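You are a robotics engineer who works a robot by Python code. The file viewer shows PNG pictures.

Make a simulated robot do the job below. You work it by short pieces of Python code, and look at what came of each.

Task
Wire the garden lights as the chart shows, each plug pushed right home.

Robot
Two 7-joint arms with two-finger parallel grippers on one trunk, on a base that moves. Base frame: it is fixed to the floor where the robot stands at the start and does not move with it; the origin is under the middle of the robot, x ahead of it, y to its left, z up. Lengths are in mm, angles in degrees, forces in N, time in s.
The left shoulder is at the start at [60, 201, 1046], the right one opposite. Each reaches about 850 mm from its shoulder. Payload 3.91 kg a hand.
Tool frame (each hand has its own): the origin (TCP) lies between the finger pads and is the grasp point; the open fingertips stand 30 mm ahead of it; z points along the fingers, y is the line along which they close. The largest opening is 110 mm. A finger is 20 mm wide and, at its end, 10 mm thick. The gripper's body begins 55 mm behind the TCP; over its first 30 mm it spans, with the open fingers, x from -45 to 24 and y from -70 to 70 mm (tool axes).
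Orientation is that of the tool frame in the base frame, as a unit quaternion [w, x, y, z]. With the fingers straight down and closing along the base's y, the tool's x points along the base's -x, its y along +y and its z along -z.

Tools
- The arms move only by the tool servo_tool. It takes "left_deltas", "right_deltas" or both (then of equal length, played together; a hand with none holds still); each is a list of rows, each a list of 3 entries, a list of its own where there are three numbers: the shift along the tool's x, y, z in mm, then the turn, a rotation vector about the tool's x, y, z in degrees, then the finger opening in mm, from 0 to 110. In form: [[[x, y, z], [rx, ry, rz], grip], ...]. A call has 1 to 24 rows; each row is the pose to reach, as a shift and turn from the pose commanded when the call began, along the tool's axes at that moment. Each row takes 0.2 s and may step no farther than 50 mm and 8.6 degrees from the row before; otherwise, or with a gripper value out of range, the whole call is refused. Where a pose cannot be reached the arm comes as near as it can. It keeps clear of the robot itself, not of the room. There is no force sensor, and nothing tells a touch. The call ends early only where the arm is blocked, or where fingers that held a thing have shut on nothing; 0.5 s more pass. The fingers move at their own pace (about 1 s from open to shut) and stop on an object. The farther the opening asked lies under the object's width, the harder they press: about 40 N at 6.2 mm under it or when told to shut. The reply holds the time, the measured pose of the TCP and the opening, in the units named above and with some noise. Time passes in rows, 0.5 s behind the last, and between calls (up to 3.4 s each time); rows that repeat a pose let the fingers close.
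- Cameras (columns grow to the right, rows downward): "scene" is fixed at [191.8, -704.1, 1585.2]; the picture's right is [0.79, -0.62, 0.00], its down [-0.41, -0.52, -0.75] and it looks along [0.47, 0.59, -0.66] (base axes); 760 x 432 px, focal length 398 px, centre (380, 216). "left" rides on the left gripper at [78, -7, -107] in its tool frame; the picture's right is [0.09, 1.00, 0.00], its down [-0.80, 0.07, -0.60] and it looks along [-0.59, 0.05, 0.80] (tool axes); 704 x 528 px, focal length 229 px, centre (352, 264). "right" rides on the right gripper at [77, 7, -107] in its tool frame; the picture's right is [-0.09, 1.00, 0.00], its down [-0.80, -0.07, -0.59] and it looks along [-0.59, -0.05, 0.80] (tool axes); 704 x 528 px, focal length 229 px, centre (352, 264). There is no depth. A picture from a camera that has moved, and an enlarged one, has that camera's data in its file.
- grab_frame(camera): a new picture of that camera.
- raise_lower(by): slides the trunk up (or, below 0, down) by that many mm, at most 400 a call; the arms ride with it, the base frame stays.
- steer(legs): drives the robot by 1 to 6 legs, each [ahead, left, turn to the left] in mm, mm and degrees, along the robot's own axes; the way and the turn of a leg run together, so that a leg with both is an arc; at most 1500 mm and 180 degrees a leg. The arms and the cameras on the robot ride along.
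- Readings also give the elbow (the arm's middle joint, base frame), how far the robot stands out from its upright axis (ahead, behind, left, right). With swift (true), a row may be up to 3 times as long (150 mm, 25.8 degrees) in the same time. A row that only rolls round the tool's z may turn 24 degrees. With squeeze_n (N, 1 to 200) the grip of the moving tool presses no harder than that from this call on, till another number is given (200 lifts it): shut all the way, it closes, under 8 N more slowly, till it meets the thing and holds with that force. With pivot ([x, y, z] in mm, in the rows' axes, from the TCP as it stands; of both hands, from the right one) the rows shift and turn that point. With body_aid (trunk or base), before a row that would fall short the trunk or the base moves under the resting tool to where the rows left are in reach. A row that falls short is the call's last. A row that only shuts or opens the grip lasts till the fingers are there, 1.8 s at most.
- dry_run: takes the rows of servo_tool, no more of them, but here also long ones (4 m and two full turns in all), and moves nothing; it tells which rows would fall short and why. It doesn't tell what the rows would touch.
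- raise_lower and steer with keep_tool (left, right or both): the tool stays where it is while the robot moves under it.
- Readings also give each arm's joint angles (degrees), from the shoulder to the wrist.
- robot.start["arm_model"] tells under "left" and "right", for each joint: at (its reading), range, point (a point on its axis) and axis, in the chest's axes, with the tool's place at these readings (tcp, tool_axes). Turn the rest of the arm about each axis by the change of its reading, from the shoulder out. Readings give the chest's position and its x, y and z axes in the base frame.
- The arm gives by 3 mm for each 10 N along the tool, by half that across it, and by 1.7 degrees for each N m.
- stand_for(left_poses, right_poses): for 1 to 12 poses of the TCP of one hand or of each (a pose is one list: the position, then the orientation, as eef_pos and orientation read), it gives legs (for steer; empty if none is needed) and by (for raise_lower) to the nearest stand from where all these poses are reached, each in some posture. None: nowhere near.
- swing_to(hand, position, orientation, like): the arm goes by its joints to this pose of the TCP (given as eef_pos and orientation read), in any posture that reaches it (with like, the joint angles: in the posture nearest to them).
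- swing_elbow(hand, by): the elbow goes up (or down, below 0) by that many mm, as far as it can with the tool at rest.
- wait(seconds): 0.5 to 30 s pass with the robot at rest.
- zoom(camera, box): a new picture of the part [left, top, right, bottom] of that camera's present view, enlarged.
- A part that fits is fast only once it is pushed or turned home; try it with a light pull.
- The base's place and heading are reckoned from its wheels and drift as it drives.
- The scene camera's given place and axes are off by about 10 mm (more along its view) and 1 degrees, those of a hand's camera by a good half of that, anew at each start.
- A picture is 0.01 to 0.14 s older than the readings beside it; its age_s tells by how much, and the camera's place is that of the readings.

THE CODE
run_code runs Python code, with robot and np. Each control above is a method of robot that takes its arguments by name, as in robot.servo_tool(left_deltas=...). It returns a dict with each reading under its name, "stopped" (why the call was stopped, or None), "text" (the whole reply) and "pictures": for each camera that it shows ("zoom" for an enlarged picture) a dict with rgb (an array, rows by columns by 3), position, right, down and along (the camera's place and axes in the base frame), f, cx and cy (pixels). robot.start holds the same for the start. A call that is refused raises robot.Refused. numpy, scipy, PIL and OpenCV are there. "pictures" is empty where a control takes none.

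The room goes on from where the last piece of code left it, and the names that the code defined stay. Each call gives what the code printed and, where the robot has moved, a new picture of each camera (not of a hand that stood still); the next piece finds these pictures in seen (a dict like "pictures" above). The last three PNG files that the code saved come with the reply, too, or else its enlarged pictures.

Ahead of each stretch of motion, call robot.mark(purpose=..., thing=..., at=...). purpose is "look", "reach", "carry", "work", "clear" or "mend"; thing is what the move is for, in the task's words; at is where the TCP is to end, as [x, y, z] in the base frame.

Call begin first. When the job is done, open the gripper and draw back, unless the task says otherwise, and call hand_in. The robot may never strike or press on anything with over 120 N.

Request:
begin()

```text
The code runs in /workdir/runs/start0.
clock: 0.0
left_eef_pos: [433.0, 103.8, 1145.7]
left_orientation: [0.0, 0.0, 1.0, 0.0]
left_gripper_width: 110.0
left_joint angles: [-24.6, 19.9, 4.3, 82.0, -19.0, 88.2, 31.1]
left_elbow: [165.7, 265.7, 1361.8]
right_eef_pos: [395.7, -202.4, 1227.8]
right_orientation: [0.0, 0.002, 1.0, 0.001]
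right_gripper_width: 110.1
right_joint angles: [-6.3, 8.8, 18.2, 75.8, -21.5, 103.5, 20.9]
right_elbow: [110.3, -309.9, 1362.2]
trunk travel left (down, up): [-490.0, 100.0]
robot x, y, heading: [0.8, -3.6, 0.1]
stands out: [485.0, 287.0, 340.0, 386.0]
chest position: [1.9, -0.5, 1046.5]
chest axes: [[1.0, 0.0, -0.0015], [0.0, 1.0, 0.0003], [0.0015, -0.0003, 1.0]]
at 0 s; pictures: scene, right, left
```

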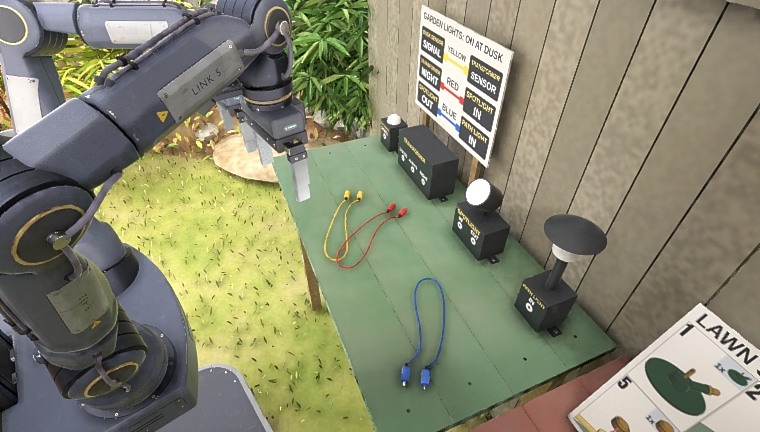

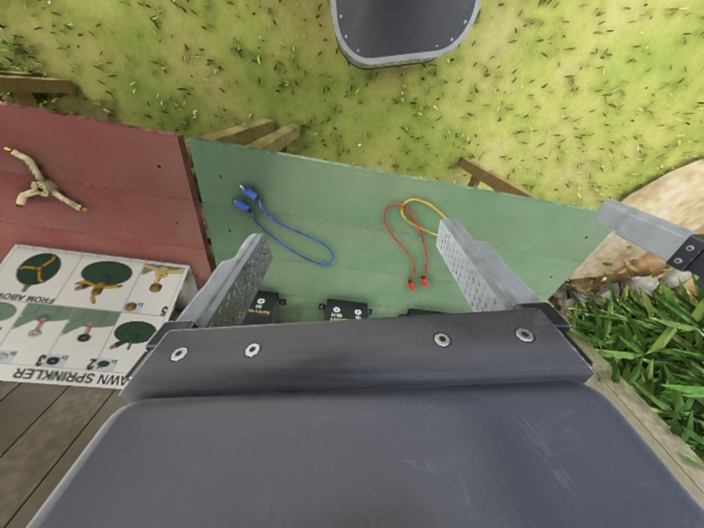

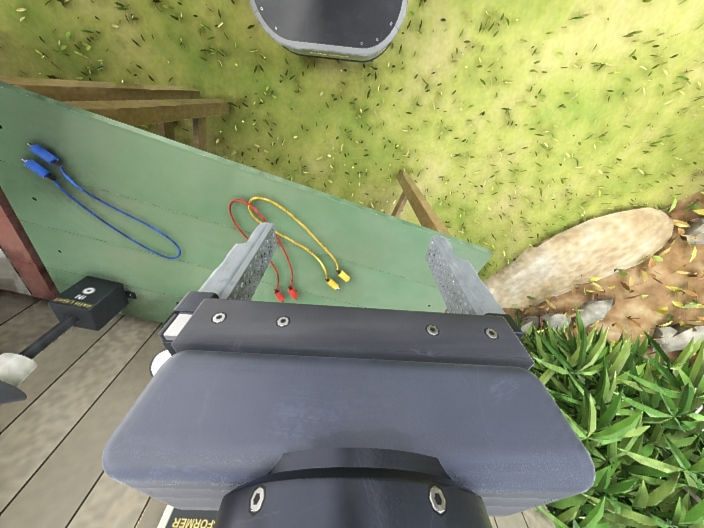

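```python
from PIL import Image
import json
print({k:v for k,v in robot.start.items() if k not in('pictures','text')})
def sv(p,name): Image.fromarray(p['rgb']).save(name)
z=robot.zoom(camera='scene',box=[390,0,550,170]); print(z.keys(), {k:v for k,v in z['pictures']['zoom'].items() if k!='rgb'}, z['pictures']['zoom']['rgb'].shape); sv(z['pictures']['zoom'],'chart.png')
z2=robot.zoom(camera='scene',box=[365,105,475,205]);sv(z2['pictures']['zoom'],'tr.png')
z3=robot.zoom(camera='scene',box=[440,170,620,345]);sv(z3['pictures']['zoom'],'sp.png')
```

```text
{'stopped': None, 'clock': 0.0, 'left_eef_pos': [433.0, 103.8, 1145.7], 'left_orientation': [0.0, 0.0, 1.0, 0.0], 'left_gripper_width': 110.0, 'left_joint angles': [-24.6, 19.9, 4.3, 82.0, -19.0, 88.2, 31.1], 'left_elbow': [165.7, 265.7, 1361.8], 'right_eef_pos': [395.7, -202.4, 1227.8], 'right_orientation': [0.0, 0.002, 1.0, 0.001], 'right_gripper_width': 110.1, 'right_joint angles': [-6.3, 8.8, 18.2, 75.8, -21.5, 103.5, 20.9], 'right_elbow': [110.3, -309.9, 1362.2], 'trunk travel left (down, up)': [-490.0, 100.0], 'robot x, y, heading': [0.8, -3.6, 0.1], 'stands out': [485.0, 287.0, 340.0, 386.0], 'chest position': [1.9, -0.5, 1046.5], 'chest axes': [[1.0, 0.0, -0.0015], [0.0, 1.0, 0.0003], [0.0015, -0.0003, 1.0]], 'arm_model': {'left': {'at': [-24.63, 19.88, 4.33, 82.05, -18.97, 88.23, 31.11], 'range': [[-129.0, 129.0], [-84.0, 118.0], [-147.0, 147.0], [2.0, 152.0], [-164.0, 164.0], [-115.0, 115.0], [-172.0, 172.0]], 'point': [[58.6, 146.4, -150.9], [58.4, 201.7, 0.3], [89.6, 220.9, 94.8], [162.4, 265.8, 315.4], [247.9, 214.2, 312.5], [429.5, 104.7, 306.3], [429.6, 104.6, 236.3]], 'axis': [[-0.0014, 0.3431, 0.9393], [0.4172, 0.8539, -0.3113], [-0.3077, -0.1896, -0.9324], [0.4806, 0.8148, -0.3243], [-0.8559, 0.5163, 0.0291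], [0.5166, 0.8562, 0.0008], [-0.002, 0.0003, 1.0]], 'slides': [False, False, False, False, False, False, False], 'tcp': [429.9, 104.6, 101.3], 'tool_axes': [[-1.0, -0.0001, -0.002], [-0.0001, 1.0, -0.0003], [0.002, -0.0003, -1.0]]}, 'right': {'at': [-6.33, 8.79, 18.16, 75.85, -21.51, 103.45, 20.94], 'range': [[-129.0, 129.0], [-84.0, 118.0], [-147.0, 147.0], [2.0, 152.0], [-164.0, 164.0], [-115.0, 115.0], [-172.0, 172.0]], 'point': [[58.6, -146.0, -150.8], [58.4, -201.1, 0.4], [73.7, -233.9, 95.1], [109.3, -310.2, 316.2], [200.0, -275.7, 339.7], [392.7, -202.3, 389.5], [392.8, -202.3, 319.5]], 'axis': [[0.0014, 0.3427, -0.9395], [-0.1109, 0.9337, 0.3404], [0.1505, -0.3228, 0.9344], [-0.4116, 0.8389, 0.3561], [0.9084, 0.3459, 0.2349], [-0.3558, 0.9346, -0.0004], [0.0023, 0.0004, -1.0]], 'slides': [False, False, False, False, False, False, False], 'tcp': [393.2, -202.2, 184.5], 'tool_axes': [[-1.0, 0.0017, -0.0023], [0.0017, 1.0, 0.0004], [0.0023, 0.0004, -1.0]]}}}
dict_keys(['stopped', 'text', '2.54 times; it has an f, cx and cy of its own', 'pictures']) {'position': array([ 191.8, -704.1, 1585.2]), 'right': array([ 0.785 , -0.6195,  0.    ]), 'down': array([-0.4072, -0.5161, -0.7535]), 'along': array([ 0.4668,  0.5915, -0.6574]), 'f': 1010.6, 'cx': 151.3, 'cy': 548.9, 'age_s': 0.036} (432, 760, 3)
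at 0 s; pictures: chart.png, tr.png, sp.png
```

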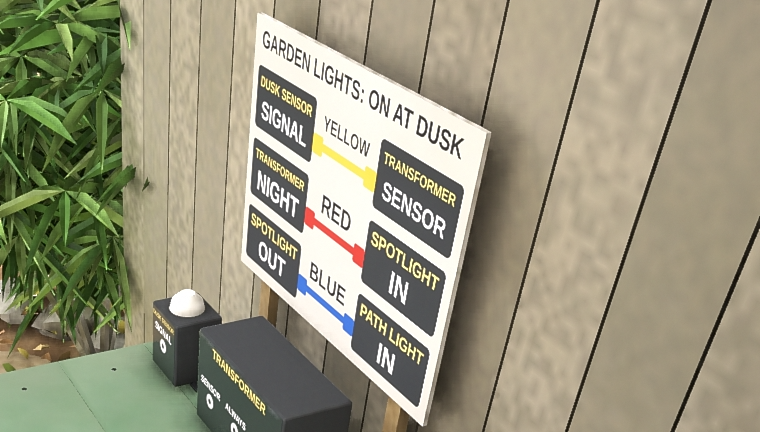

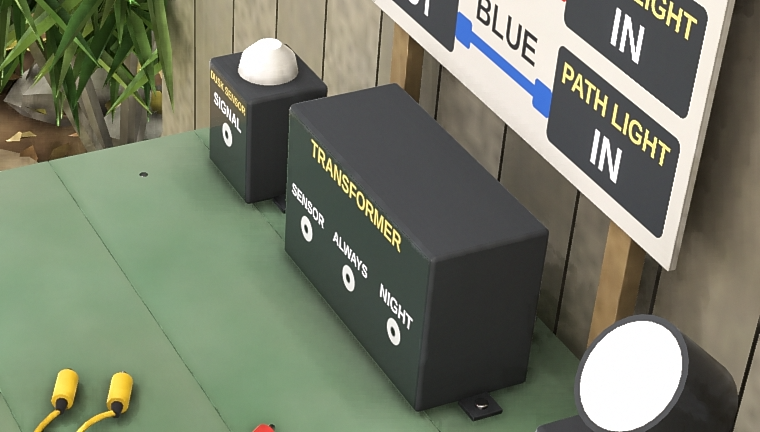

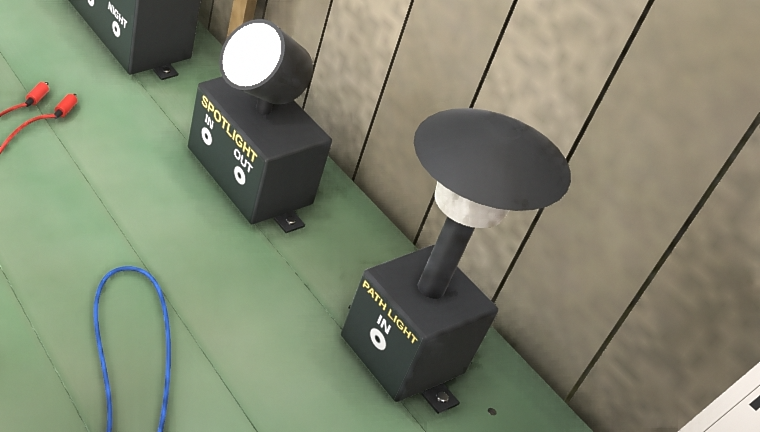

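```python
Z={}
Z['tr']=z2['pictures']['zoom'];Z['sp']=z3['pictures']['zoom']
def zm(cam,box,name):
    p=robot.zoom(camera=cam,box=box)['pictures']['zoom']; Z[name]=p; sv(p,name+'.png'); return p
zm('scene',[315,180,425,275],'yr');zm('scene',[380,350,455,400],'bl');zm('left',[215,185,365,315],'lyr')
for k in robot.start['pictures']: print(k,{a:b for a,b in robot.start['pictures'][k].items() if a!='rgb'})
```

```text
scene {'position': array([ 191.8, -704.1, 1585.2]), 'right': array([ 0.785 , -0.6195,  0.    ]), 'down': array([-0.4072, -0.5161, -0.7535]), 'along': array([ 0.4668,  0.5915, -0.6574]), 'f': 397.7, 'cx': 380.0, 'cy': 216.0, 'age_s': 0.036}
right {'position': array([ 318. , -196.8, 1335.5]), 'right': array([0.0906, 0.9959, 0.0018]), 'down': array([ 0.8018, -0.074 ,  0.593 ]), 'along': array([ 0.5907, -0.0523, -0.8052]), 'f': 228.6, 'cx': 352.0, 'cy': 264.0, 'age_s': 0.04}
left {'position': array([ 356. ,   96.3, 1252.7]), 'right': array([-8.840e-02,  9.961e-01, -2.000e-04]), 'down': array([0.8014, 0.0712, 0.5939]), 'along': array([ 0.5916,  0.0523, -0.8045]), 'f': 228.6, 'cx': 352.0, 'cy': 264.0, 'age_s': 0.029}
at 0 s; pictures: yr.png, bl.png, lyr.png
```

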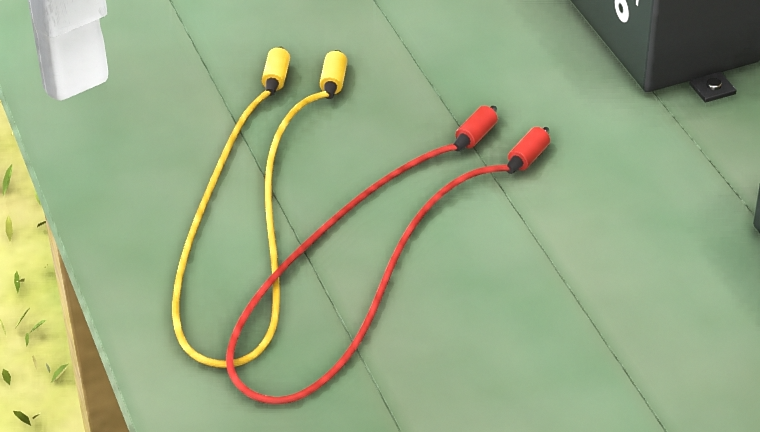

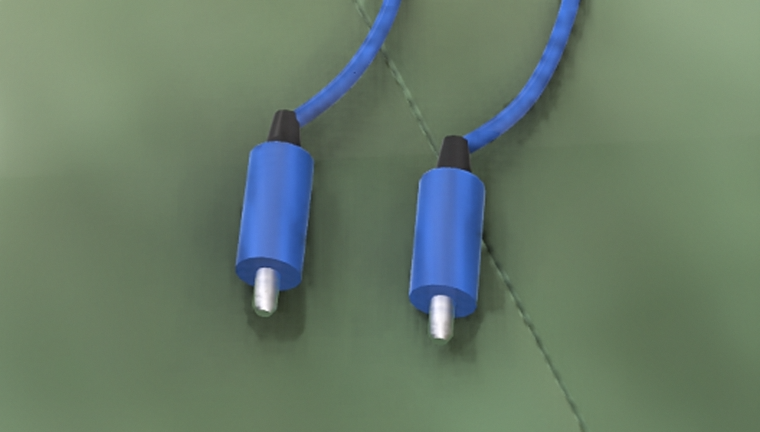

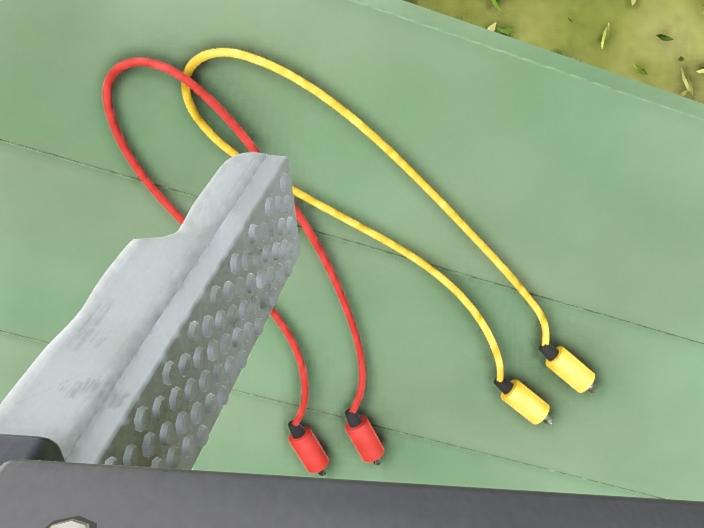

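```python
zm('right',[225,170,345,270],'rbl');zm('right',[235,260,435,340],'rdev');zm('left',[10,130,100,200],'lbl')
```

```text
at 0 s; pictures: rbl.png, rdev.png, lbl.png
```

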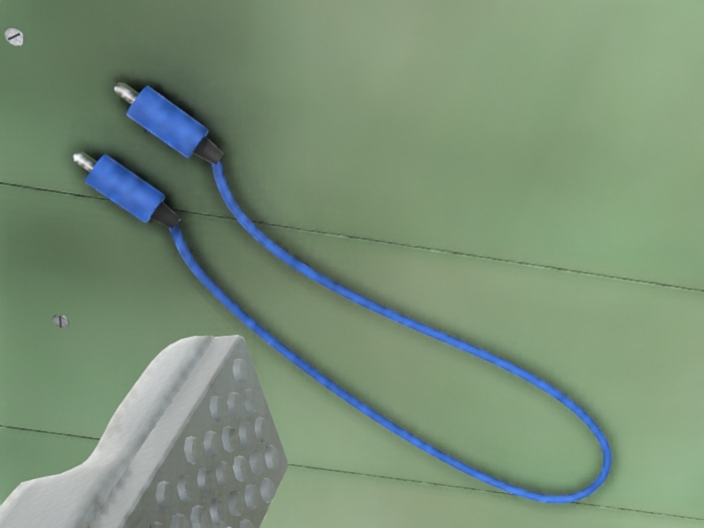

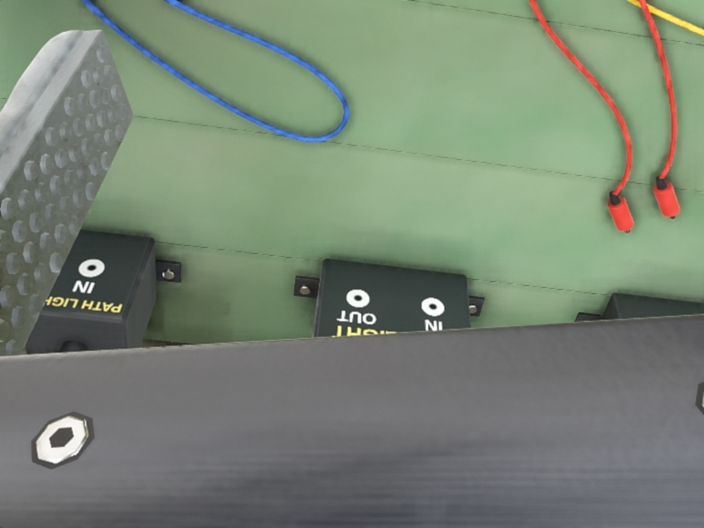

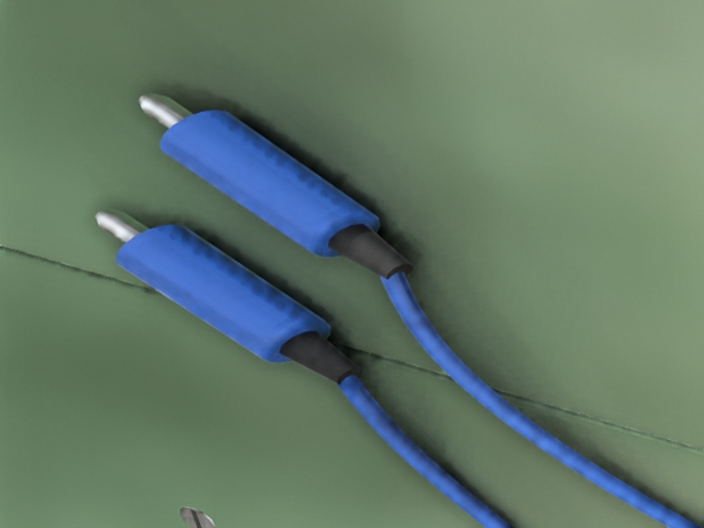

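```python
zm('right',[390,255,450,300],'rred');zm('left',[45,265,145,340],'lpath');zm('right',[315,285,385,335],'rspot')
```

```text
at 0 s; pictures: rred.png, lpath.png, rspot.png
```

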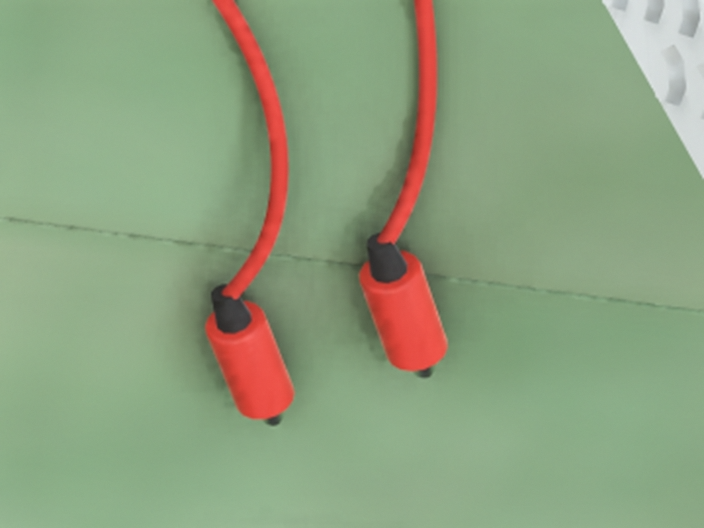

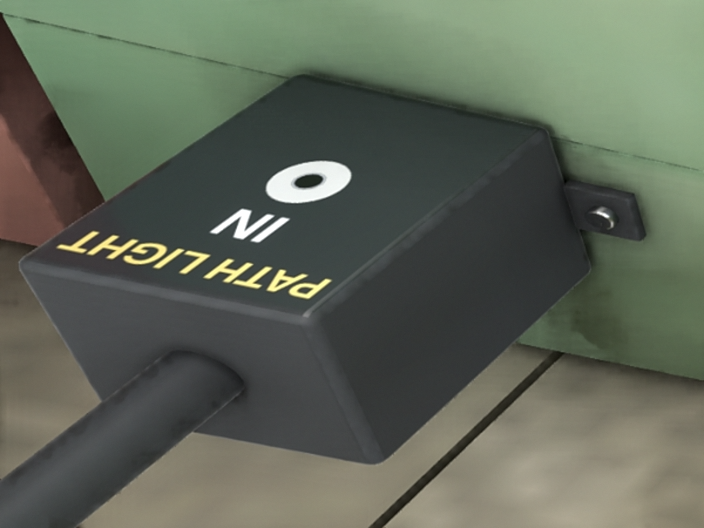

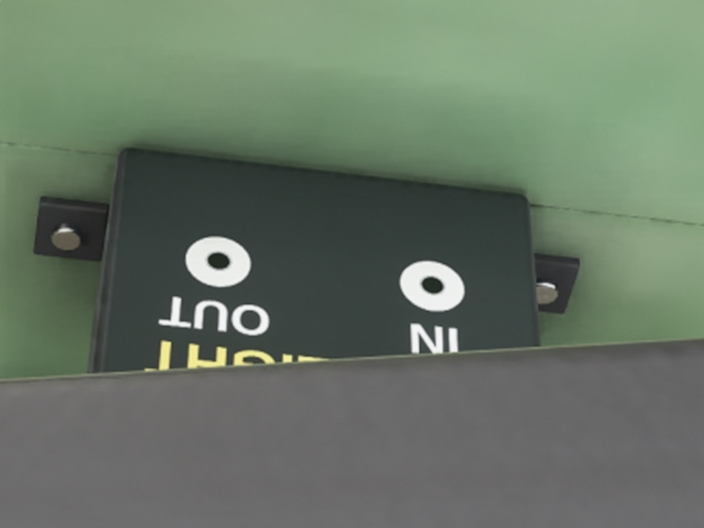

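```python
np.set_printoptions(precision=1,suppress=True)
from scipy.spatial.transform import Rotation as Rot
from scipy.optimize import least_squares
for k in ('scene','left','right'): Z['s0'+k]=robot.start['pictures'][k]
def ray(p,uv):
    d=p['along']+p['right']*(uv[0]-p['cx'])/p['f']+p['down']*(uv[1]-p['cy'])/p['f']
    return np.array(p['position'],float),d/np.linalg.norm(d)
def proj(p,X):
    d=np.array(X,float)-p['position']; z=d@p['along']
    return np.stack([p['cx']+p['f']*(d@p['right'])/z,p['cy']+p['f']*(d@p['down'])/z],-1)
def tri(obs):
    A=np.zeros((3,3));b=np.zeros(3);rs=[]
    for n,uv in obs:
        o,d=ray(Z[n] if isinstance(n,str) else n,uv);M=np.eye(3)-np.outer(d,d);A+=M;b+=M@o;rs.append((o,M))
    X=np.linalg.solve(A,b)
    return X,np.array([np.linalg.norm(M@(X-o)) for o,M in rs])
def onz(n,uv,z):
    o,d=ray(Z[n] if isinstance(n,str) else n,uv);return o+d*(z-o[2])/d[2]
O={
'b1tip':[('bl',(265,311)),('rbl',(117,87)),('lbl',(143,100))],
'b2tip':[('bl',(441,337)),('rbl',(76,157)),('lbl',(99,216))],
'b1tail':[('bl',(286,113)),('rbl',(219,157)),('lbl',(400,270))],
'b2tail':[('bl',(454,139)),('rbl',(177,221)),('lbl',(349,374))],
'r1tail':[('yr',(459,146)),('rred',(380,242)),('lyr',(351,413))],
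'r2tail':[('yr',(511,168)),('rred',(224,293)),('lyr',(294,425))],
'r1tip':[('yr',(495,108)),('rred',(425,372)),('lyr',(378,462))],
'r2tip':[('yr',(547,129)),('rred',(274,420)),('lyr',(324,473))],
'y1tail':[('yr',(271,90)),('lyr',(544,348))],
'y2tail':[('yr',(330,93)),('lyr',(499,383))],
'path':[('sp',(378,339)),('rdev',(91,268)),('lpath',(308.5,181.5))],
'sout':[('sp',(240,175)),('rspot',(218,261))],
'sin':[('sp',(207,136)),('rspot',(432,286))],
'screw_s':[('sp',(290,221)),('rspot',(66,238))],
}
for k,o in O.items(): print(k,*tri(o))
```

```text
b1tip [ 461.  -448.7  823.3] [5.8 9.2 9.7]
b2tip [ 488.3 -477.5  823.1] [5.7 9.2 9.4]
b1tail [ 495.  -415.8  823.1] [5.1 9.7 9.1]
b2tail [ 522.1 -444.7  822.5] [4.9 9.5 8.9]
r1tail [754.1 -27.  827. ] [4.3 5.2 2.2]
r2tail [767.4 -63.6 826.5] [4.1 5.6 2.5]
r1tip [796.3 -12.5 827.7] [4.3 4.4 2.7]
r2tip [810.5 -48.8 826.4] [4.2 4.9 2.8]
y1tail [688.   91.3 834.8] [1.9 1.9]
y2tail [717.9  66.  833.3] [1.9 1.9]
path [ 778.4 -496.9  857.8] [3.9 9.4 7. ]
sout [ 821.7 -286.8  873.3] [1.6 1.6]
sin [ 838.5 -225.   873.4] [1.9 1.9]
screw_s [ 847.3 -340.8  834.3] [0.4 0.4]
at 0 s; pictures: none, as the robot has not moved
```

```python
zm('scene',[190,50,340,215],'grip');zm('scene',[150,130,640,432],'tab');zm('left',[150,200,350,350],'lfing')
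for n,uv in [('s0right',(190,138)),('s0right',(598,211)),('s0left',(492,250)),('s0left',(0,82)),('s0scene',(272,157)),('s0scene',(376,431)),('s0scene',(618,348))]: print(n,uv,onz(n,uv,818))
for n,uv in [('s0right',(300,128)),('s0right',(272,122)),('s0right',(460,160)),('s0left',(402,172)),('s0left',(228,106)),('s0scene',(318,310))]: print('floor',n,uv,onz(n,uv,0))
for n,uv in [('tr',(227,135)),('tr',(306,229)),('tr',(348.5,278)),('tr',(393.5,331)),('sp',(207,136)),('sp',(240,175)),('sp',(378,339))]: print('sock',onz(n,uv,872))
```

```text
s0right (190, 138) [ 356.6 -524.3  818. ]
s0right (598, 211) [594.3 373.4 818. ]
s0left (492, 250) [608.4 436.4 818. ]
s0left (0, 82) [ 386.5 -427.3  818. ]
s0scene (272, 157) [633.4 471.8 818. ]
s0scene (376, 431) [ 363.8 -474.4  818. ]
s0scene (618, 348) [ 869.3 -662.3  818. ]
floor s0right (300, 128) [ 425.3 -467.5    0. ]
floor s0right (272, 122) [ 387.3 -600.4    0. ]
floor s0right (460, 160) [652.1 365.    0. ]
floor s0left (402, 172) [655.8 386.2   0. ]
floor s0left (228, 106) [ 444.3 -457.7    0. ]
floor s0scene (318, 310) [662.7 370.    0. ]
sock [977.1 264.8 872. ]
sock [936. 118. 872.]
sock [917.6  49.3 872. ]
sock [898.8 -19.  872. ]
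sock [ 842.3 -222.8  872. ]
sock [ 825.  -285.1  872. ]
sock [ 765.3 -497.4  872. ]
at 0 s; pictures: grip.png, tab.png, lfing.png
```

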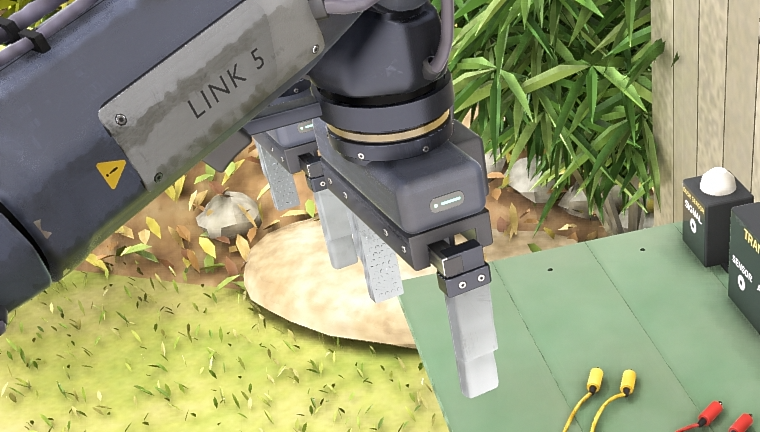

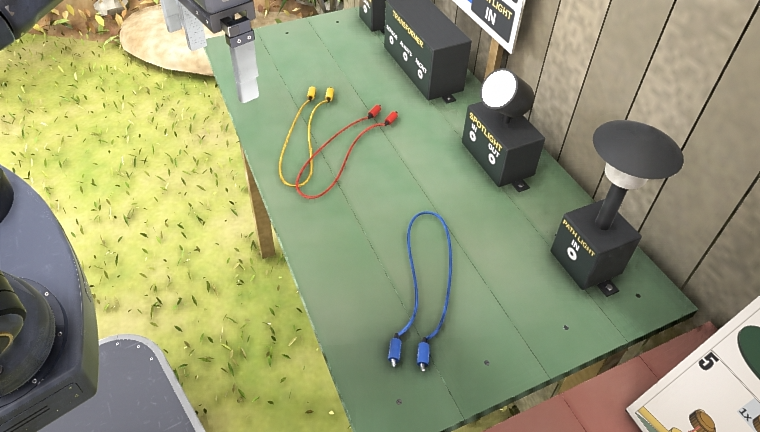

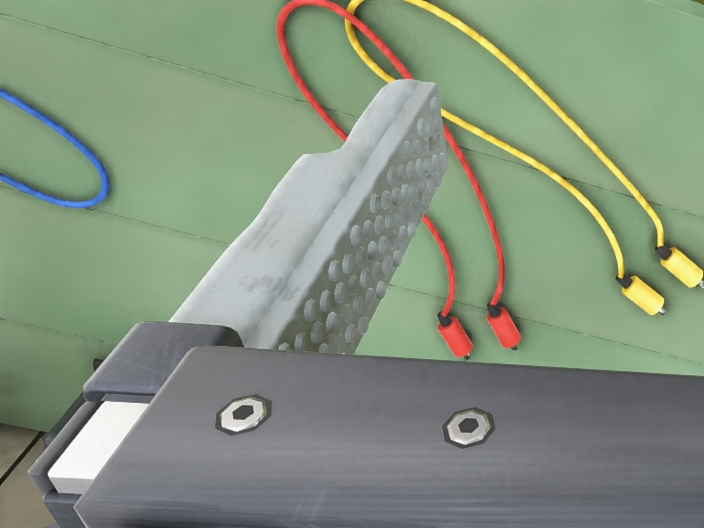

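```python
def Rtool(yaw,tilt):
    t=np.radians(tilt)
    R0=np.array([[-np.cos(t),0,np.sin(t)],[0,1,0],[-np.sin(t),0,-np.cos(t)]])
    return Rot.from_euler('z',yaw,degrees=True).as_matrix()@R0
def q2R(q): return Rot.from_quat([q[1],q[2],q[3],q[0]]).as_matrix()
def R2q(R):
    q=Rot.from_matrix(R).as_quat();return [float(q[3]),float(q[0]),float(q[1]),float(q[2])]
def hd(a): return np.array([np.cos(np.radians(a)),np.sin(np.radians(a)),0])
def pose_front(F,yaw,tilt=30): # F: centre of plug's front face
    return np.array(F,float)-27*hd(yaw)+[0,0,24],Rtool(yaw,tilt)
RP=[pose_front([468,-441,826],-136),pose_front([495,-470,826],-136),pose_front([770,-497,872],-15),pose_front([824,-286,872],-15),pose_front([801,-52,826],19),pose_front([840,-224,872],-15)]
LP=[pose_front([787,-16,826],19),pose_front([897,-19,872],-15),pose_front([718,120,826],45),pose_front([935,118,872],-15),pose_front([975,265,872],-15),pose_front([801,-52,826],19),pose_front([840,-224,872],-15)]
f=lambda L:[list(map(float,p))+R2q(R) for p,R in L]
print(robot.stand_for(left_poses=f(LP[:5]),right_poses=f(RP))['text'])
for z in (150,250,350): print('base front',onz('s0left',(330,58),z),onz('s0right',(405,62),z),onz('s0scene',(262,415),z))
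AM=robot.start['arm_model']
def FK(hand,q,allp=False):
    m=AM[hand];R=np.eye(3);t=np.zeros(3);pts=[]
    for i in range(7):
        a=np.array(m['axis'][i]);a=a/np.linalg.norm(a);p=np.array(m['point'][i])
        pts.append(R@p+t)
        Ri=Rot.from_rotvec(a*np.radians(q[i]-m['at'][i])).as_matrix()
        t=t+R@(p-Ri@p);R=R@Ri
    P=R@np.array(m['tcp'])+t;RR=R@np.array(m['tool_axes']).T
    return (P,RR,np.array(pts)) if allp else (P,RR)
def IK(hand,P,R,q0,w=0.02):
    rg=np.array(AM[hand]['range']);mid=rg.mean(1);h=(rg[:,1]-rg[:,0])/2
    def r(q):
        p,RR=FK(hand,q);return np.r_[p-P,Rot.from_matrix(RR@R.T).as_rotvec()*300,w*(q-q0),1.5*((q-mid)/h)**5]
    s=least_squares(r,np.clip(q0,rg[:,0]+1,rg[:,1]-1),bounds=(rg[:,0],rg[:,1]));return s.x,np.linalg.norm(s.fun[:6])
U=hd(-15);V=hd(75)
for u,v,dz in [(170,110,0),(210,110,0),(210,110,80)]:
    C=U*u+V*v+[0,0,1046+dz];Rc=Rot.from_euler('z',-15,degrees=True).as_matrix();print(u,v,dz,C)
    for hand,L in (('right',RP),('left',LP)):
        for p,R in L:
            q,e=IK(hand,Rc.T@(p-C),Rc.T@R,np.array(AM[hand]['at']));print('  ',hand,q,round(e,1))
```

```text
legs: [[300.0, 0.0, 0.0]]
by: 100.0
base front [255.5   7.6 150. ] [231.6  20.9 150. ] [233.6  13.3 150. ]
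base front [264.6  15.7 250. ] [238.9   2.5 250. ] [230.7 -36.7 250. ]
base front [273.8  23.7 350. ] [246.2 -15.8 350. ] [227.8 -86.7 350. ]
170 110 0 [ 192.7   62.3 1046. ]
   right [-16.5  49.4 -44.1 100.1 -22.9  45.8 124. ] 0.0
   right [ -8.6  49.8 -36.9  91.1 -27.2  51.3 124.3] 0.0
   right [ 26.1  50.5  15.3  64.8 -33.3  34.2  -2.7] 0.0
   right [ -2.7  52.3   2.2  75.7 -46.2  29.5  34.6] 0.0
   right [-14.4  59.8   7.6  83.6 -49.7  20.3  23.3] 0.0
   right [-10.   55.6   1.   73.7 -48.5  31.9  42.9] 0.0
   left [-43.9  64.7 -32.9  87.1 -29.7  29.9  84.9] 0.0
   left [-15.9  56.5  -8.4  72.8 -36.1  29.1  36. ] 0.0
   left [-52.5  62.9 -49.3 106.5 -13.   26.   92.1] 0.0
   left [  2.6  50.   -1.7  74.6 -32.8  27.   17. ] 0.0
   left [ 23.4  50.2   8.9  63.7 -24.6  33.4  -8.5] 0.0
   left [-40.6  67.3 -26.7  77.9 -33.5  37.   87.1] 0.0
   left [-33.2  76.1  -7.1  45.7 -34.5  46.6  48.6] 0.0
210 110 0 [ 231.3   51.9 1046. ]
   right [-23.4  50.6 -54.1 108.8 -15.2  38.6 117.5] 0.0
   right [-13.9  48.3 -44.5 100.2 -24.1  44.5 122.3] 0.0
   right [ 28.3  44.3  14.5  76.2 -34.3  28.7  -0.6] 0.0
   right [ -5.7  47.1  -2.1  86.5 -49.2  24.3  40.9] 0.0
   right [-22.4  56.   -1.9  93.  -46.   12.6  26.8] 0.0
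   right [-12.9  50.6  -2.3  84.6 -52.8  27.3  50.7] 0.0
   left [-51.9  64.5 -39.2  95.9 -22.7  24.7  83.4] 0.0
   left [-20.4  51.9 -13.1  83.8 -37.6  23.6  41.2] 0.0
   left [-59.   63.5 -53.1 114.6  -6.1  21.8  88.5] 0.0
   left [  0.6  44.6  -5.1  85.5 -34.8  21.5  20.8] 0.0
   left [ 25.6  44.1   8.9  75.2 -25.9  27.9  -7.1] 0.0
   left [-47.7  65.7 -32.   87.4 -29.8  31.9  88.8] 0.0
   left [-37.   70.3  -9.4  59.2 -36.7  41.1  55.7] 0.0
210 110 80 [ 231.3   51.9 1126. ]
   right [-20.   67.1 -55.6 106.1   3.7  28.7 107.3] 0.0
   right [-14.   65.3 -51.5  97.6  -4.9  33.8 112.3] 0.0
   right [ 29.4  52.9  11.8  75.6 -38.9  20.3   2.4] 0.0
   right [-12.7  57.9 -18.   86.  -34.   10.1  33.7] 0.0
   right [-26.3  67.5 -11.9  90.5 -29.4   0.8  14.8] 0.0
   right [-21.6  62.  -20.8  84.  -33.6  12.   41.9] 0.0
   left [-51.8  78.7 -43.   93.4  -7.5  15.5  76.8] 0.0
   left [-22.7  62.7 -21.7  83.2 -30.4  12.3  39.7] 0.0
   left [-54.5  77.6 -49.8 111.8   8.5  12.5  82.1] 0.0
   left [  0.   54.4 -11.1  85.  -34.9  11.   23.2] 0.0
   left [ 28.4  52.8   9.1  74.7 -32.2  19.9  -3.4] 0.0
   left [-49.2  79.4 -38.6  84.8 -16.3  22.5  84.4] 0.0
   left [-36.8  78.8 -13.7  58.6 -36.   33.1  59.3] 0.0
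at 0 s; pictures: scene
```

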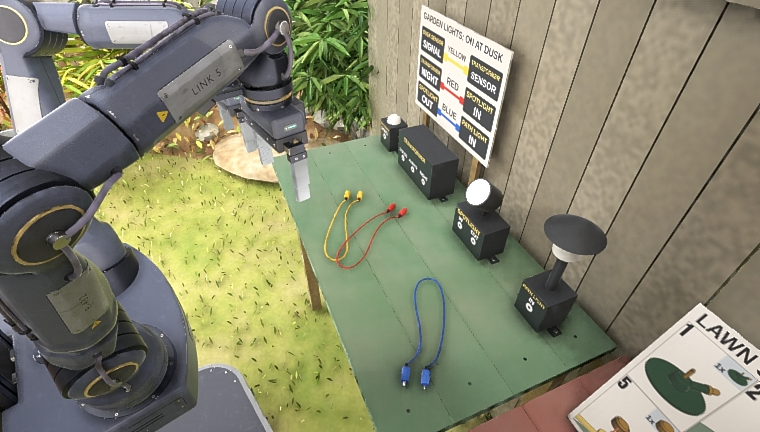

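```python
robot.mark(purpose='reach',thing='blue lead plug',at=[523,-236,1228])
r=robot.steer(legs=[[185,85,-15]]);print(r['text']);S=r
```

```text
clock: 2.0
left_eef_pos: [644.6, 51.3, 1145.9]
left_orientation: [-0.002, 0.129, 0.992, 0.0]
left_gripper_width: 110.0
left_joint angles: [-24.6, 20.0, 4.3, 81.9, -19.0, 88.4, 31.1]
left_elbow: [424.6, 276.4, 1361.6]
right_eef_pos: [530.7, -237.3, 1228.6]
right_orientation: [-0.002, 0.13, 0.991, 0.002]
right_gripper_width: 110.1
right_joint angles: [-6.3, 8.9, 18.1, 75.8, -21.5, 103.5, 20.9]
right_elbow: [225.4, -265.8, 1359.0]
trunk travel left (down, up): [-490.0, 100.0]
robot x, y, heading: [195.8, 59.3, -14.6]
stands out: [486.0, 287.0, 340.0, 386.0]
chest position: [199.1, 61.3, 1044.5]
chest axes: [[0.9664, -0.2571, -0.0019], [0.2571, 0.9664, 0.0002], [0.0018, -0.0006, 1.0]]
at 2 s; pictures: scene, right, left
```

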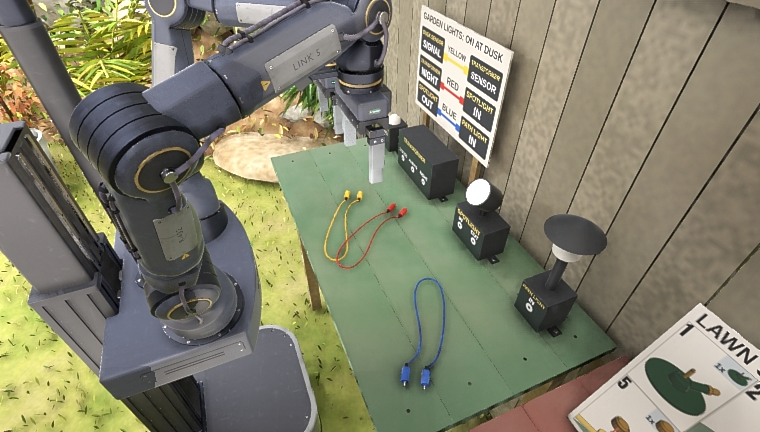

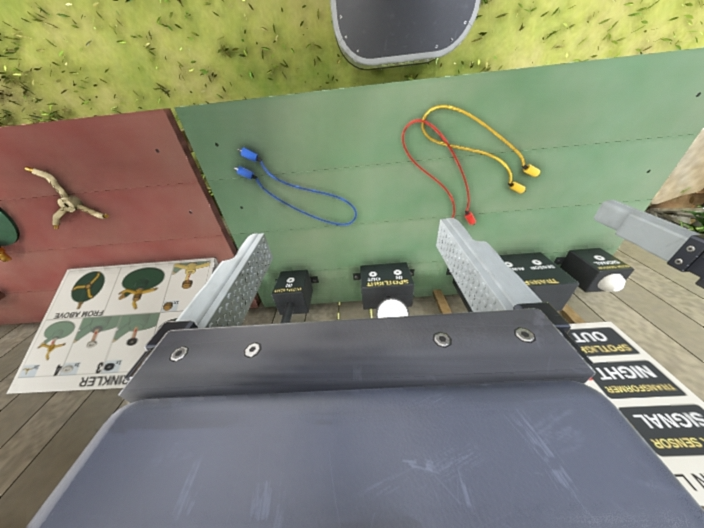

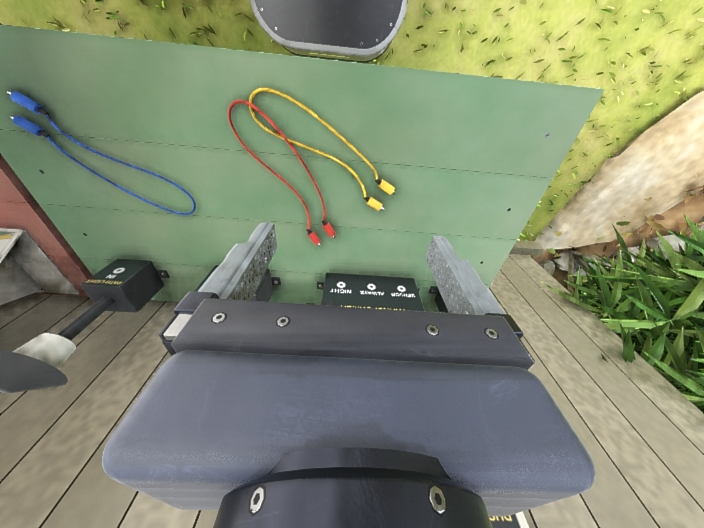

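```python
import time
np.set_printoptions(precision=4,suppress=True)
t=time.time()
for i in range(6):
    g=robot.grab_frame(camera='right');p=g['pictures']['right'];print(p['position'],p['right'],p['along'],p['age_s'])
print(g.keys(),g['text'],time.time()-t)
for i in range(3):
    g=robot.zoom(camera='right',box=[200,200,317,288]);p=g['pictures']['zoom'];print(p['position'],p['right'],p['along'],p['f'],p['cx'],p['cy'])
print(g['text'], time.time()-t)
zm('right',[200,215,317,303],'rf1');zm('right',[410,205,527,293],'rf2');
```

```text
[ 454.8 -209.3 1335.6] [0.3421 0.9397 0.0018] [ 0.5573 -0.2014 -0.8055] 0.039
[ 454.8 -209.3 1335.6] [0.3421 0.9397 0.0018] [ 0.5573 -0.2014 -0.8055] 0.039
[ 454.8 -209.3 1335.6] [0.3421 0.9397 0.0018] [ 0.5573 -0.2014 -0.8055] 0.039
[ 454.8 -209.3 1335.6] [0.3421 0.9397 0.0018] [ 0.5573 -0.2014 -0.8055] 0.039
[ 454.8 -209.3 1335.6] [0.3421 0.9397 0.0018] [ 0.5573 -0.2014 -0.8055] 0.039
[ 454.8 -209.3 1335.6] [0.3421 0.9397 0.0018] [ 0.5573 -0.2014 -0.8055] 0.039
dict_keys(['stopped', 'text', 'taken', 'pictures']) taken 2.154712200164795
[ 454.8 -209.3 1335.6] [0.3421 0.9397 0.0018] [ 0.5573 -0.2014 -0.8055] 1371.4 913.0 384.0
[ 454.8 -209.3 1335.6] [0.3421 0.9397 0.0018] [ 0.5573 -0.2014 -0.8055] 1371.4 913.0 384.0
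[ 454.8 -209.3 1335.6] [0.3421 0.9397 0.0018] [ 0.5573 -0.2014 -0.8055] 1371.4 913.0 384.0
6.00 times; it has an f, cx and cy of its own 3.364847183227539
at 2 s; pictures: rf1.png, rf2.png
```

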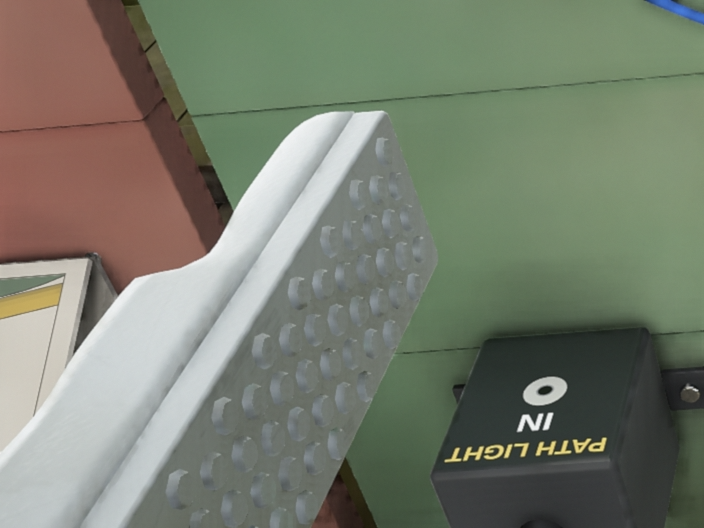

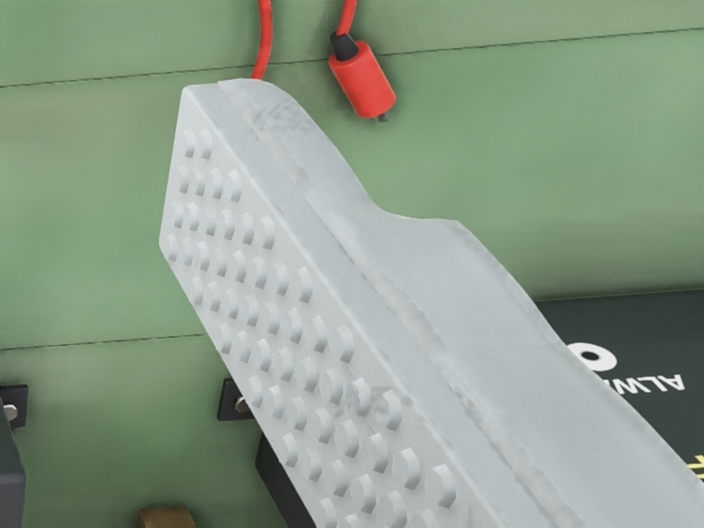

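```python
import cv2
np.set_printoptions(precision=2,suppress=True)
VW={}
def mosaic(cam,name,rows=None,r=None):
    W,H=(760,432) if cam=='scene' else (704,528)
    if rows is None: rows=6 if cam=='scene' else 4
    img=np.zeros((H*rows,W*6,3),np.uint8)
    for j in range(rows):
        for i in range(6):
            p=robot.zoom(camera=cam,box=[i*W/6,j*H/6,(i+1)*W/6,(j+1)*H/6])['pictures']['zoom']
            if abs(p['cx']+i*W-W*3)>0.2 or abs(p['cy']+j*H-H*3)>0.2: print('off',i,j,p['cx']+i*W,p['cy']+j*H,p['f'])
            img[j*H:(j+1)*H,i*W:(i+1)*W]=p['rgb']
    v=dict(p);v['rgb']=img;v['cx']=W*3;v['cy']=H*3;v['cam']=cam;v['name']=name
    r=r or S
    if cam!='scene': v['tcp']=np.array(r[cam+'_eef_pos']);v['R']=q2R(r[cam+'_orientation']);v['w']=r[cam+'_gripper_width']
    VW[name]=v;return v
t=time.time()
mosaic('scene','S1');mosaic('right','R1',5);mosaic('left','L1',5);print(time.time()-t)
def crops(items,fn,half=60,sc=3,cols=4):
    tiles=[]
    for vn,uv,lab in items:
        im=VW[vn]['rgb'];x0=int(round(uv[0]))-half;y0=int(round(uv[1]))-half
        M=np.array([[sc,0,-x0*sc+(sc-1)/2],[0,sc,-y0*sc+(sc-1)/2]],float)
        n=int(2*half*sc)
        c=cv2.warpAffine(im,M,(n,n),flags=cv2.INTER_CUBIC)
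        cv2.drawMarker(c,(int((uv[0]-x0)*sc),int((uv[1]-y0)*sc)),(255,0,255),cv2.MARKER_CROSS,12,1)
        cv2.putText(c,f'{vn} {lab} {x0},{y0}',(3,14),0,0.45,(255,255,0),1);tiles.append(c)
    while len(tiles)%cols: tiles.append(np.zeros_like(tiles[0]))
    Image.fromarray(np.vstack([np.hstack(tiles[i:i+cols]) for i in range(0,len(tiles),cols)])).save(fn)
for n in ('R1','L1'):
    v=VW[n];print(v['R'].T@(v['position']-v['tcp']));print(np.array2string(v['R'].T@np.c_[v['right'],v['down'],v['along']],precision=4))
for h in ('right','left'):
    v=robot.start['pictures'][h];R=q2R(robot.start[h+'_orientation']);print(R.T@(v['position']-robot.start[h+'_eef_pos']));print(np.array2string(R.T@np.c_[v['right'],v['down'],v['along']],precision=4))
crops([('R1',np.array(uv)*6,'') for uv in [(179,354),(253,350),(442,340),(525,335),(264,233.5),(272.5,258),(440.5,219.5),(436.5,245.5)]],'a.png',half=75,sc=2)
crops([('L1',np.array(uv)*6,'') for uv in [(219,318),(283,322),(432,329),(491,333),(274,224),(277,246),(433,237),(425,258)]],'b.png',half=75,sc=2)
```

```text
off 0 0 2279.4 1295.7 2385.6
off 2 0 2280.0 1295.7 2385.6
off 3 0 2280.0 1295.7 2385.6
off 5 0 2280.6 1295.7 2385.6
off 0 1 2279.4 1295.8 2385.6
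off 2 1 2280.0 1295.8 2385.6
off 3 1 2280.0 1295.8 2385.6
off 5 1 2280.6 1295.8 2385.6
off 0 2 2279.4 1295.9 2385.6
off 5 2 2280.6 1295.9 2385.6
off 0 3 2279.4 1296.1 2385.6
off 5 3 2280.6 1296.1 2385.6
off 0 4 2279.4 1296.2 2385.6
off 2 4 2280.0 1296.2 2385.6
off 3 4 2280.0 1296.2 2385.6
off 5 4 2280.6 1296.2 2385.6
off 0 5 2279.4 1296.3 2385.6
off 2 5 2280.0 1296.3 2385.6
off 3 5 2280.0 1296.3 2385.6
off 5 5 2280.6 1296.3 2385.6
off 1 0 2111.4 1583.1 1370.6
off 4 0 2112.6 1583.1 1370.6
off 1 1 2111.4 1583.6 1370.6
off 4 1 2112.6 1583.6 1370.6
off 1 2 2111.4 1583.9 1370.6
off 4 2 2112.6 1583.9 1370.6
off 1 3 2111.4 1584.1 1370.6
off 4 3 2112.6 1584.1 1370.6
off 1 4 2111.4 1584.4 1370.6
off 4 4 2112.6 1584.4 1370.6
off 1 0 2111.4 1583.1 1370.6
off 4 0 2112.6 1583.1 1370.6
off 1 1 2111.4 1583.6 1370.6
off 4 1 2112.6 1583.6 1370.6
off 1 2 2111.4 1583.9 1370.6
off 4 2 2112.6 1583.9 1370.6
off 1 3 2111.4 1584.1 1370.6
off 4 3 2112.6 1584.1 1370.6
off 1 4 2111.4 1584.4 1370.6
off 4 4 2112.6 1584.4 1370.6
56.87251687049866
[  81.03    7.84 -106.61]
[[-0.0882 -0.7996 -0.594 ]
 [ 0.9961 -0.07   -0.0536]
 [ 0.0012 -0.5964  0.8027]]
[  80.39   -7.04 -105.48]
[[ 0.0863 -0.8004 -0.5933]
 [ 0.9963  0.0692  0.0515]
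 [-0.0002 -0.5955  0.8033]]
[  77.72    5.5  -107.69]
[[-0.0866 -0.8021 -0.5909]
 [ 0.9963 -0.0696 -0.0515]
 [ 0.0002 -0.5931  0.8051]]
[  77.    -7.5 -107. ]
[[ 0.0884 -0.8014 -0.5916]
 [ 0.9961  0.0712  0.0523]
 [ 0.0002 -0.5939  0.8045]]
at 2 s; pictures: a.png, b.png
```

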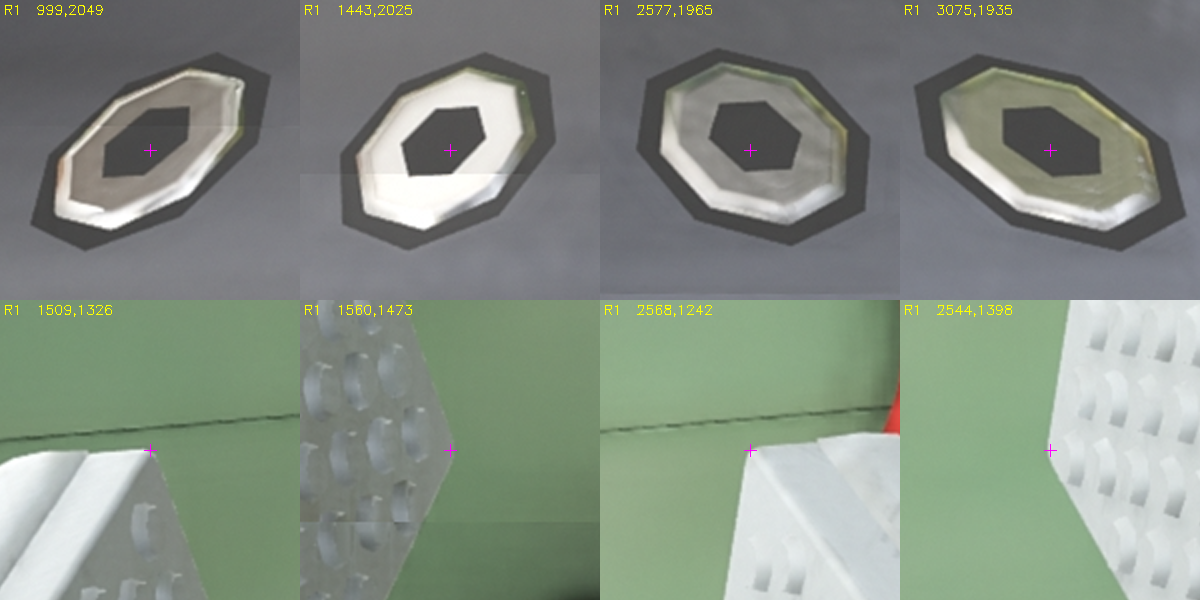

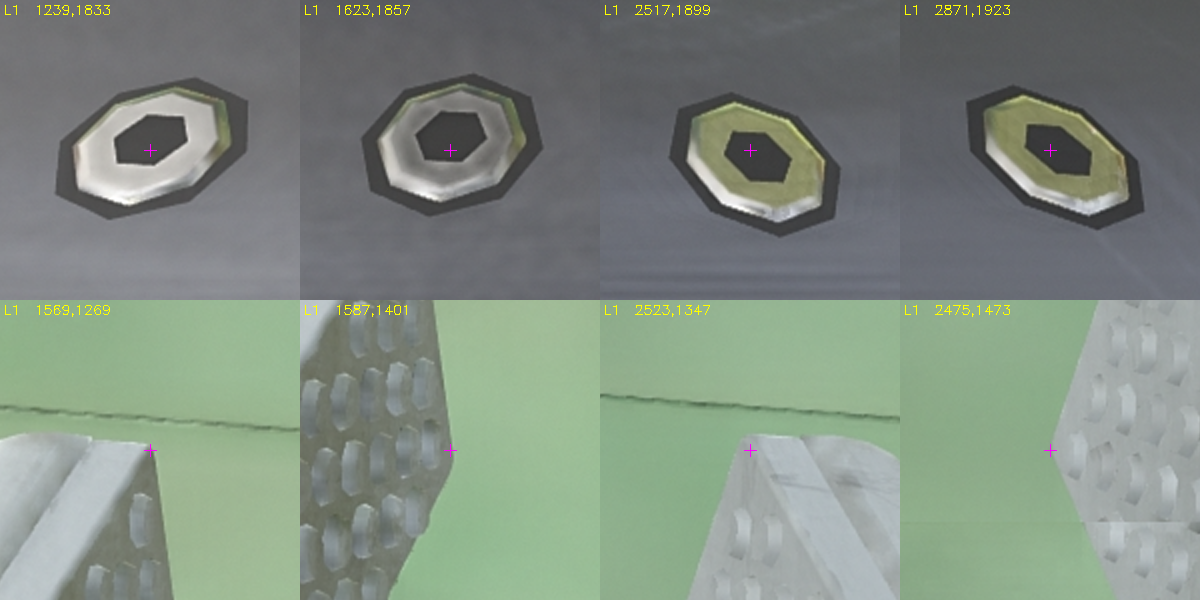

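```python
print(S['pictures'].keys())
for h in ('right','left'):
    for v in ([S['pictures'][h]] if h in S['pictures'] else [])+[seen[h]]:
        R=q2R(S[h+'_orientation']);print(h,v['position'],R.T@(v['position']-S[h+'_eef_pos']))
def mosaic(cam,name,rows=None,r=None,cols=range(6),r0=0):
    W,H=(760,432) if cam=='scene' else (704,528)
    if rows is None: rows=6 if cam=='scene' else 4
    img=np.zeros((H*rows,W*6,3),np.uint8)
    for j in range(r0,rows):
        for i in cols:
            cx=(i+.5)*W/6
            p=robot.zoom(camera=cam,box=[cx-50,j*H/6,cx+50,(j+1)*H/6])['pictures']['zoom']
            if abs(p['cx']+i*W-W*3)>1 or abs(p['cy']+j*H-H*3)>1: print('off',i,j,p['cx']+i*W,p['cy']+j*H,p['f'])
            img[j*H:(j+1)*H,i*W:(i+1)*W]=p['rgb']
    v=dict(p);v['rgb']=img;v['cx']=W*3;v['cy']=H*3;v['cam']=cam;v['name']=name
    r=r or S
    if cam!='scene': v['tcp']=np.array(r[cam+'_eef_pos']);v['R']=q2R(r[cam+'_orientation']);v['w']=r[cam+'_gripper_width']
    VW[name]=v;return v
def ring(vn,uv,half=60,dbg=False):
    im=VW[vn]['rgb'];x0=max(0,int(uv[0])-half);y0=max(0,int(uv[1])-half)
    c=im[y0:int(uv[1])+half,x0:int(uv[0])+half]
    if c.size==0 or min(c.shape[:2])<10: return None
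    k=4 if half<100 else 1
    g=cv2.resize(c.min(2),None,fx=k,fy=k,interpolation=cv2.INTER_CUBIC)
    m=(g>140).astype(np.uint8)
    cs,hi=cv2.findContours(m,cv2.RETR_CCOMP,cv2.CHAIN_APPROX_NONE);best=None
    for i,cc in enumerate(cs):
        if hi[0][i][3]!=-1 or hi[0][i][2]==-1 or len(cc)<30: continue
        ch=max([cs[j] for j in range(len(cs)) if hi[0][j][3]==i],key=len)
        if len(ch)<8: continue
        e=cv2.fitEllipse(cc);e2=cv2.fitEllipse(ch);A=cv2.contourArea(cc)
        if abs(A/(np.pi*e[1][0]*e[1][1]/4)-1)>0.03 or not 0.04<cv2.contourArea(ch)/A<0.2: continue
        p=(np.array(e[0])+.5)/k+[x0,y0];p2=(np.array(e2[0])+.5)/k+[x0,y0]
        d=np.linalg.norm(p-uv)
        if best is None or d<best[0]: best=(d,p,p2,np.array(e[1])/k,np.array(e2[1])/k)
    return best and best[1:]
PT={'path':np.array([770,-497,868.]),'sout':np.array([824,-286,872.]),'sin':np.array([840,-224,872.]),'night':np.array([897,-19,872.]),'always':np.array([917,49,872.]),'sensor':np.array([935,118,872.]),'signal':np.array([975,265,872.])}
OBS={}
for n in ('rdev','rspot','lpath','rbl','lbl','rred','lyr'):
    VW[n]=dict(Z[n]);VW[n]['cam']='right' if n[0]=='r' else 'left';VW[n]['pre']=True
seed={'S1':{k:proj(VW['S1'],X)/6 for k,X in PT.items()},
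'R1':{'path':(291,280),'sout':(374,274),'sin':(398,273),'always':(508,264),'sensor':(537,262),'signal':(599,258)},
'L1':{'path':(118,270),'night':(342,285),'always':(372,287),'sensor':(402,289)}}
for vn in seed:
    for k,uv in seed[vn].items():
        b=ring(vn,np.array(uv)*6);print(vn,k,b)
        if b: OBS[vn,k]=b[0]
for vn,k,uv in [('rdev','path',(91,268)),('lpath','path',(308,181)),('rspot','sout',(218,261)),('rspot','sin',(432,286))]:
    b=ring(vn,np.array(uv));print(vn,k,b);OBS[vn,k]=b[0]
scr={'S1':{'sA':(408,411),'sB':(466,387),'sC':(525,359),'sD':(293,160),'sE':(341,151),'sF':(361,143)},'R1':{'sA':(217,144),'sB':(232,199),'sD':(698,95),'sE':(648,171)},'L1':{'sB':(41,171),'sC':(85,234),'sD':(547,135),'sE':(509,210),'sF':(481,262)}}
crops([(vn,np.array(uv)*6,k) for vn in scr for k,uv in scr[vn].items()],'a.png',half=110,sc=1,cols=5)
```

```text
dict_keys([])
right [ 454.8 -209.3 1335.6] [  81.03    7.84 -106.61]
left [ 565.5   65.  1251.7] [  80.39   -7.04 -105.48]
S1 path (array([3175.22, 1844.2 ]), array([3174.12, 1844.19]), array([29.47, 57.16]), array([10.19, 19.97]))
S1 sout (array([2839.03, 1446.29]), array([2838.14, 1446.32]), array([22.76, 46.33]), array([ 7.53, 15.84]))
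S1 sin (array([2758.63, 1351.07]), array([2757.86, 1351.2 ]), array([21.14, 44.5 ]), array([ 6.95, 15.05]))
S1 night (array([2538.82, 1090.53]), array([2537.86, 1090.69]), array([16.36, 38.9 ]), array([ 5.53, 13.51]))
S1 always (array([2476.25, 1016.44]), array([2475.48, 1016.56]), array([15.11, 37.64]), array([ 4.99, 12.95]))
S1 sensor (array([2418.26,  947.75]), array([2417.45,  948.03]), array([13.83, 36.17]), array([ 4.79, 12.79]))
S1 signal None
R1 path (array([1744.01, 1681.15]), array([1744.03, 1680.42]), array([25.98, 44.91]), array([ 9.45, 16.62]))
R1 sout (array([2237.72, 1645.44]), array([2237.86, 1644.73]), array([28.19, 44.82]), array([ 9.52, 15.46]))
R1 sin (array([2386.2 , 1634.74]), array([2386.17, 1634.01]), array([28.21, 46.15]), array([ 9.48, 15.72]))
R1 always None
R1 sensor (array([3221.37, 1574.47]), array([3221.29, 1573.27]), array([24.84, 58.3 ]), array([ 8.05, 19.81]))
R1 signal (array([3596.26, 1547.25]), array([3596.91, 1546.24]), array([22.72, 65.95]), array([ 7.22, 22.23]))
L1 path (array([ 714.07, 1623.59]), array([ 714.25, 1622.67]), array([26.53, 72.36]), array([ 9.59, 25.49]))
L1 night (array([2047.34, 1709.59]), array([2047.65, 1708.47]), array([33.77, 50.48]), array([11.35, 17.47]))
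L1 always (array([2229.23, 1721.3 ]), array([2229.62, 1720.4 ]), array([33.53, 50.6 ]), array([10.95, 17.17]))
L1 sensor (array([2409.28, 1732.95]), array([2409.28, 1731.77]), array([32.32, 51.3 ]), array([10.9 , 17.74]))
rdev path (array([ 91.67, 268.2 ]), array([ 91.78, 267.84]), array([17.28, 25.87]), array([5.8 , 8.97]))
lpath path (array([308.57, 182.04]), array([308.78, 181.31]), array([39.05, 86.69]), array([13.9 , 30.08]))
rspot sout (array([218.19, 261.84]), array([218.68, 260.98]), array([49.32, 65.33]), array([17.2 , 23.01]))
rspot sin (array([432.27, 286.2 ]), array([432.53, 285.31]), array([48.34, 65.61]), array([16.77, 22.71]))
at 2 s; pictures: a.png
```

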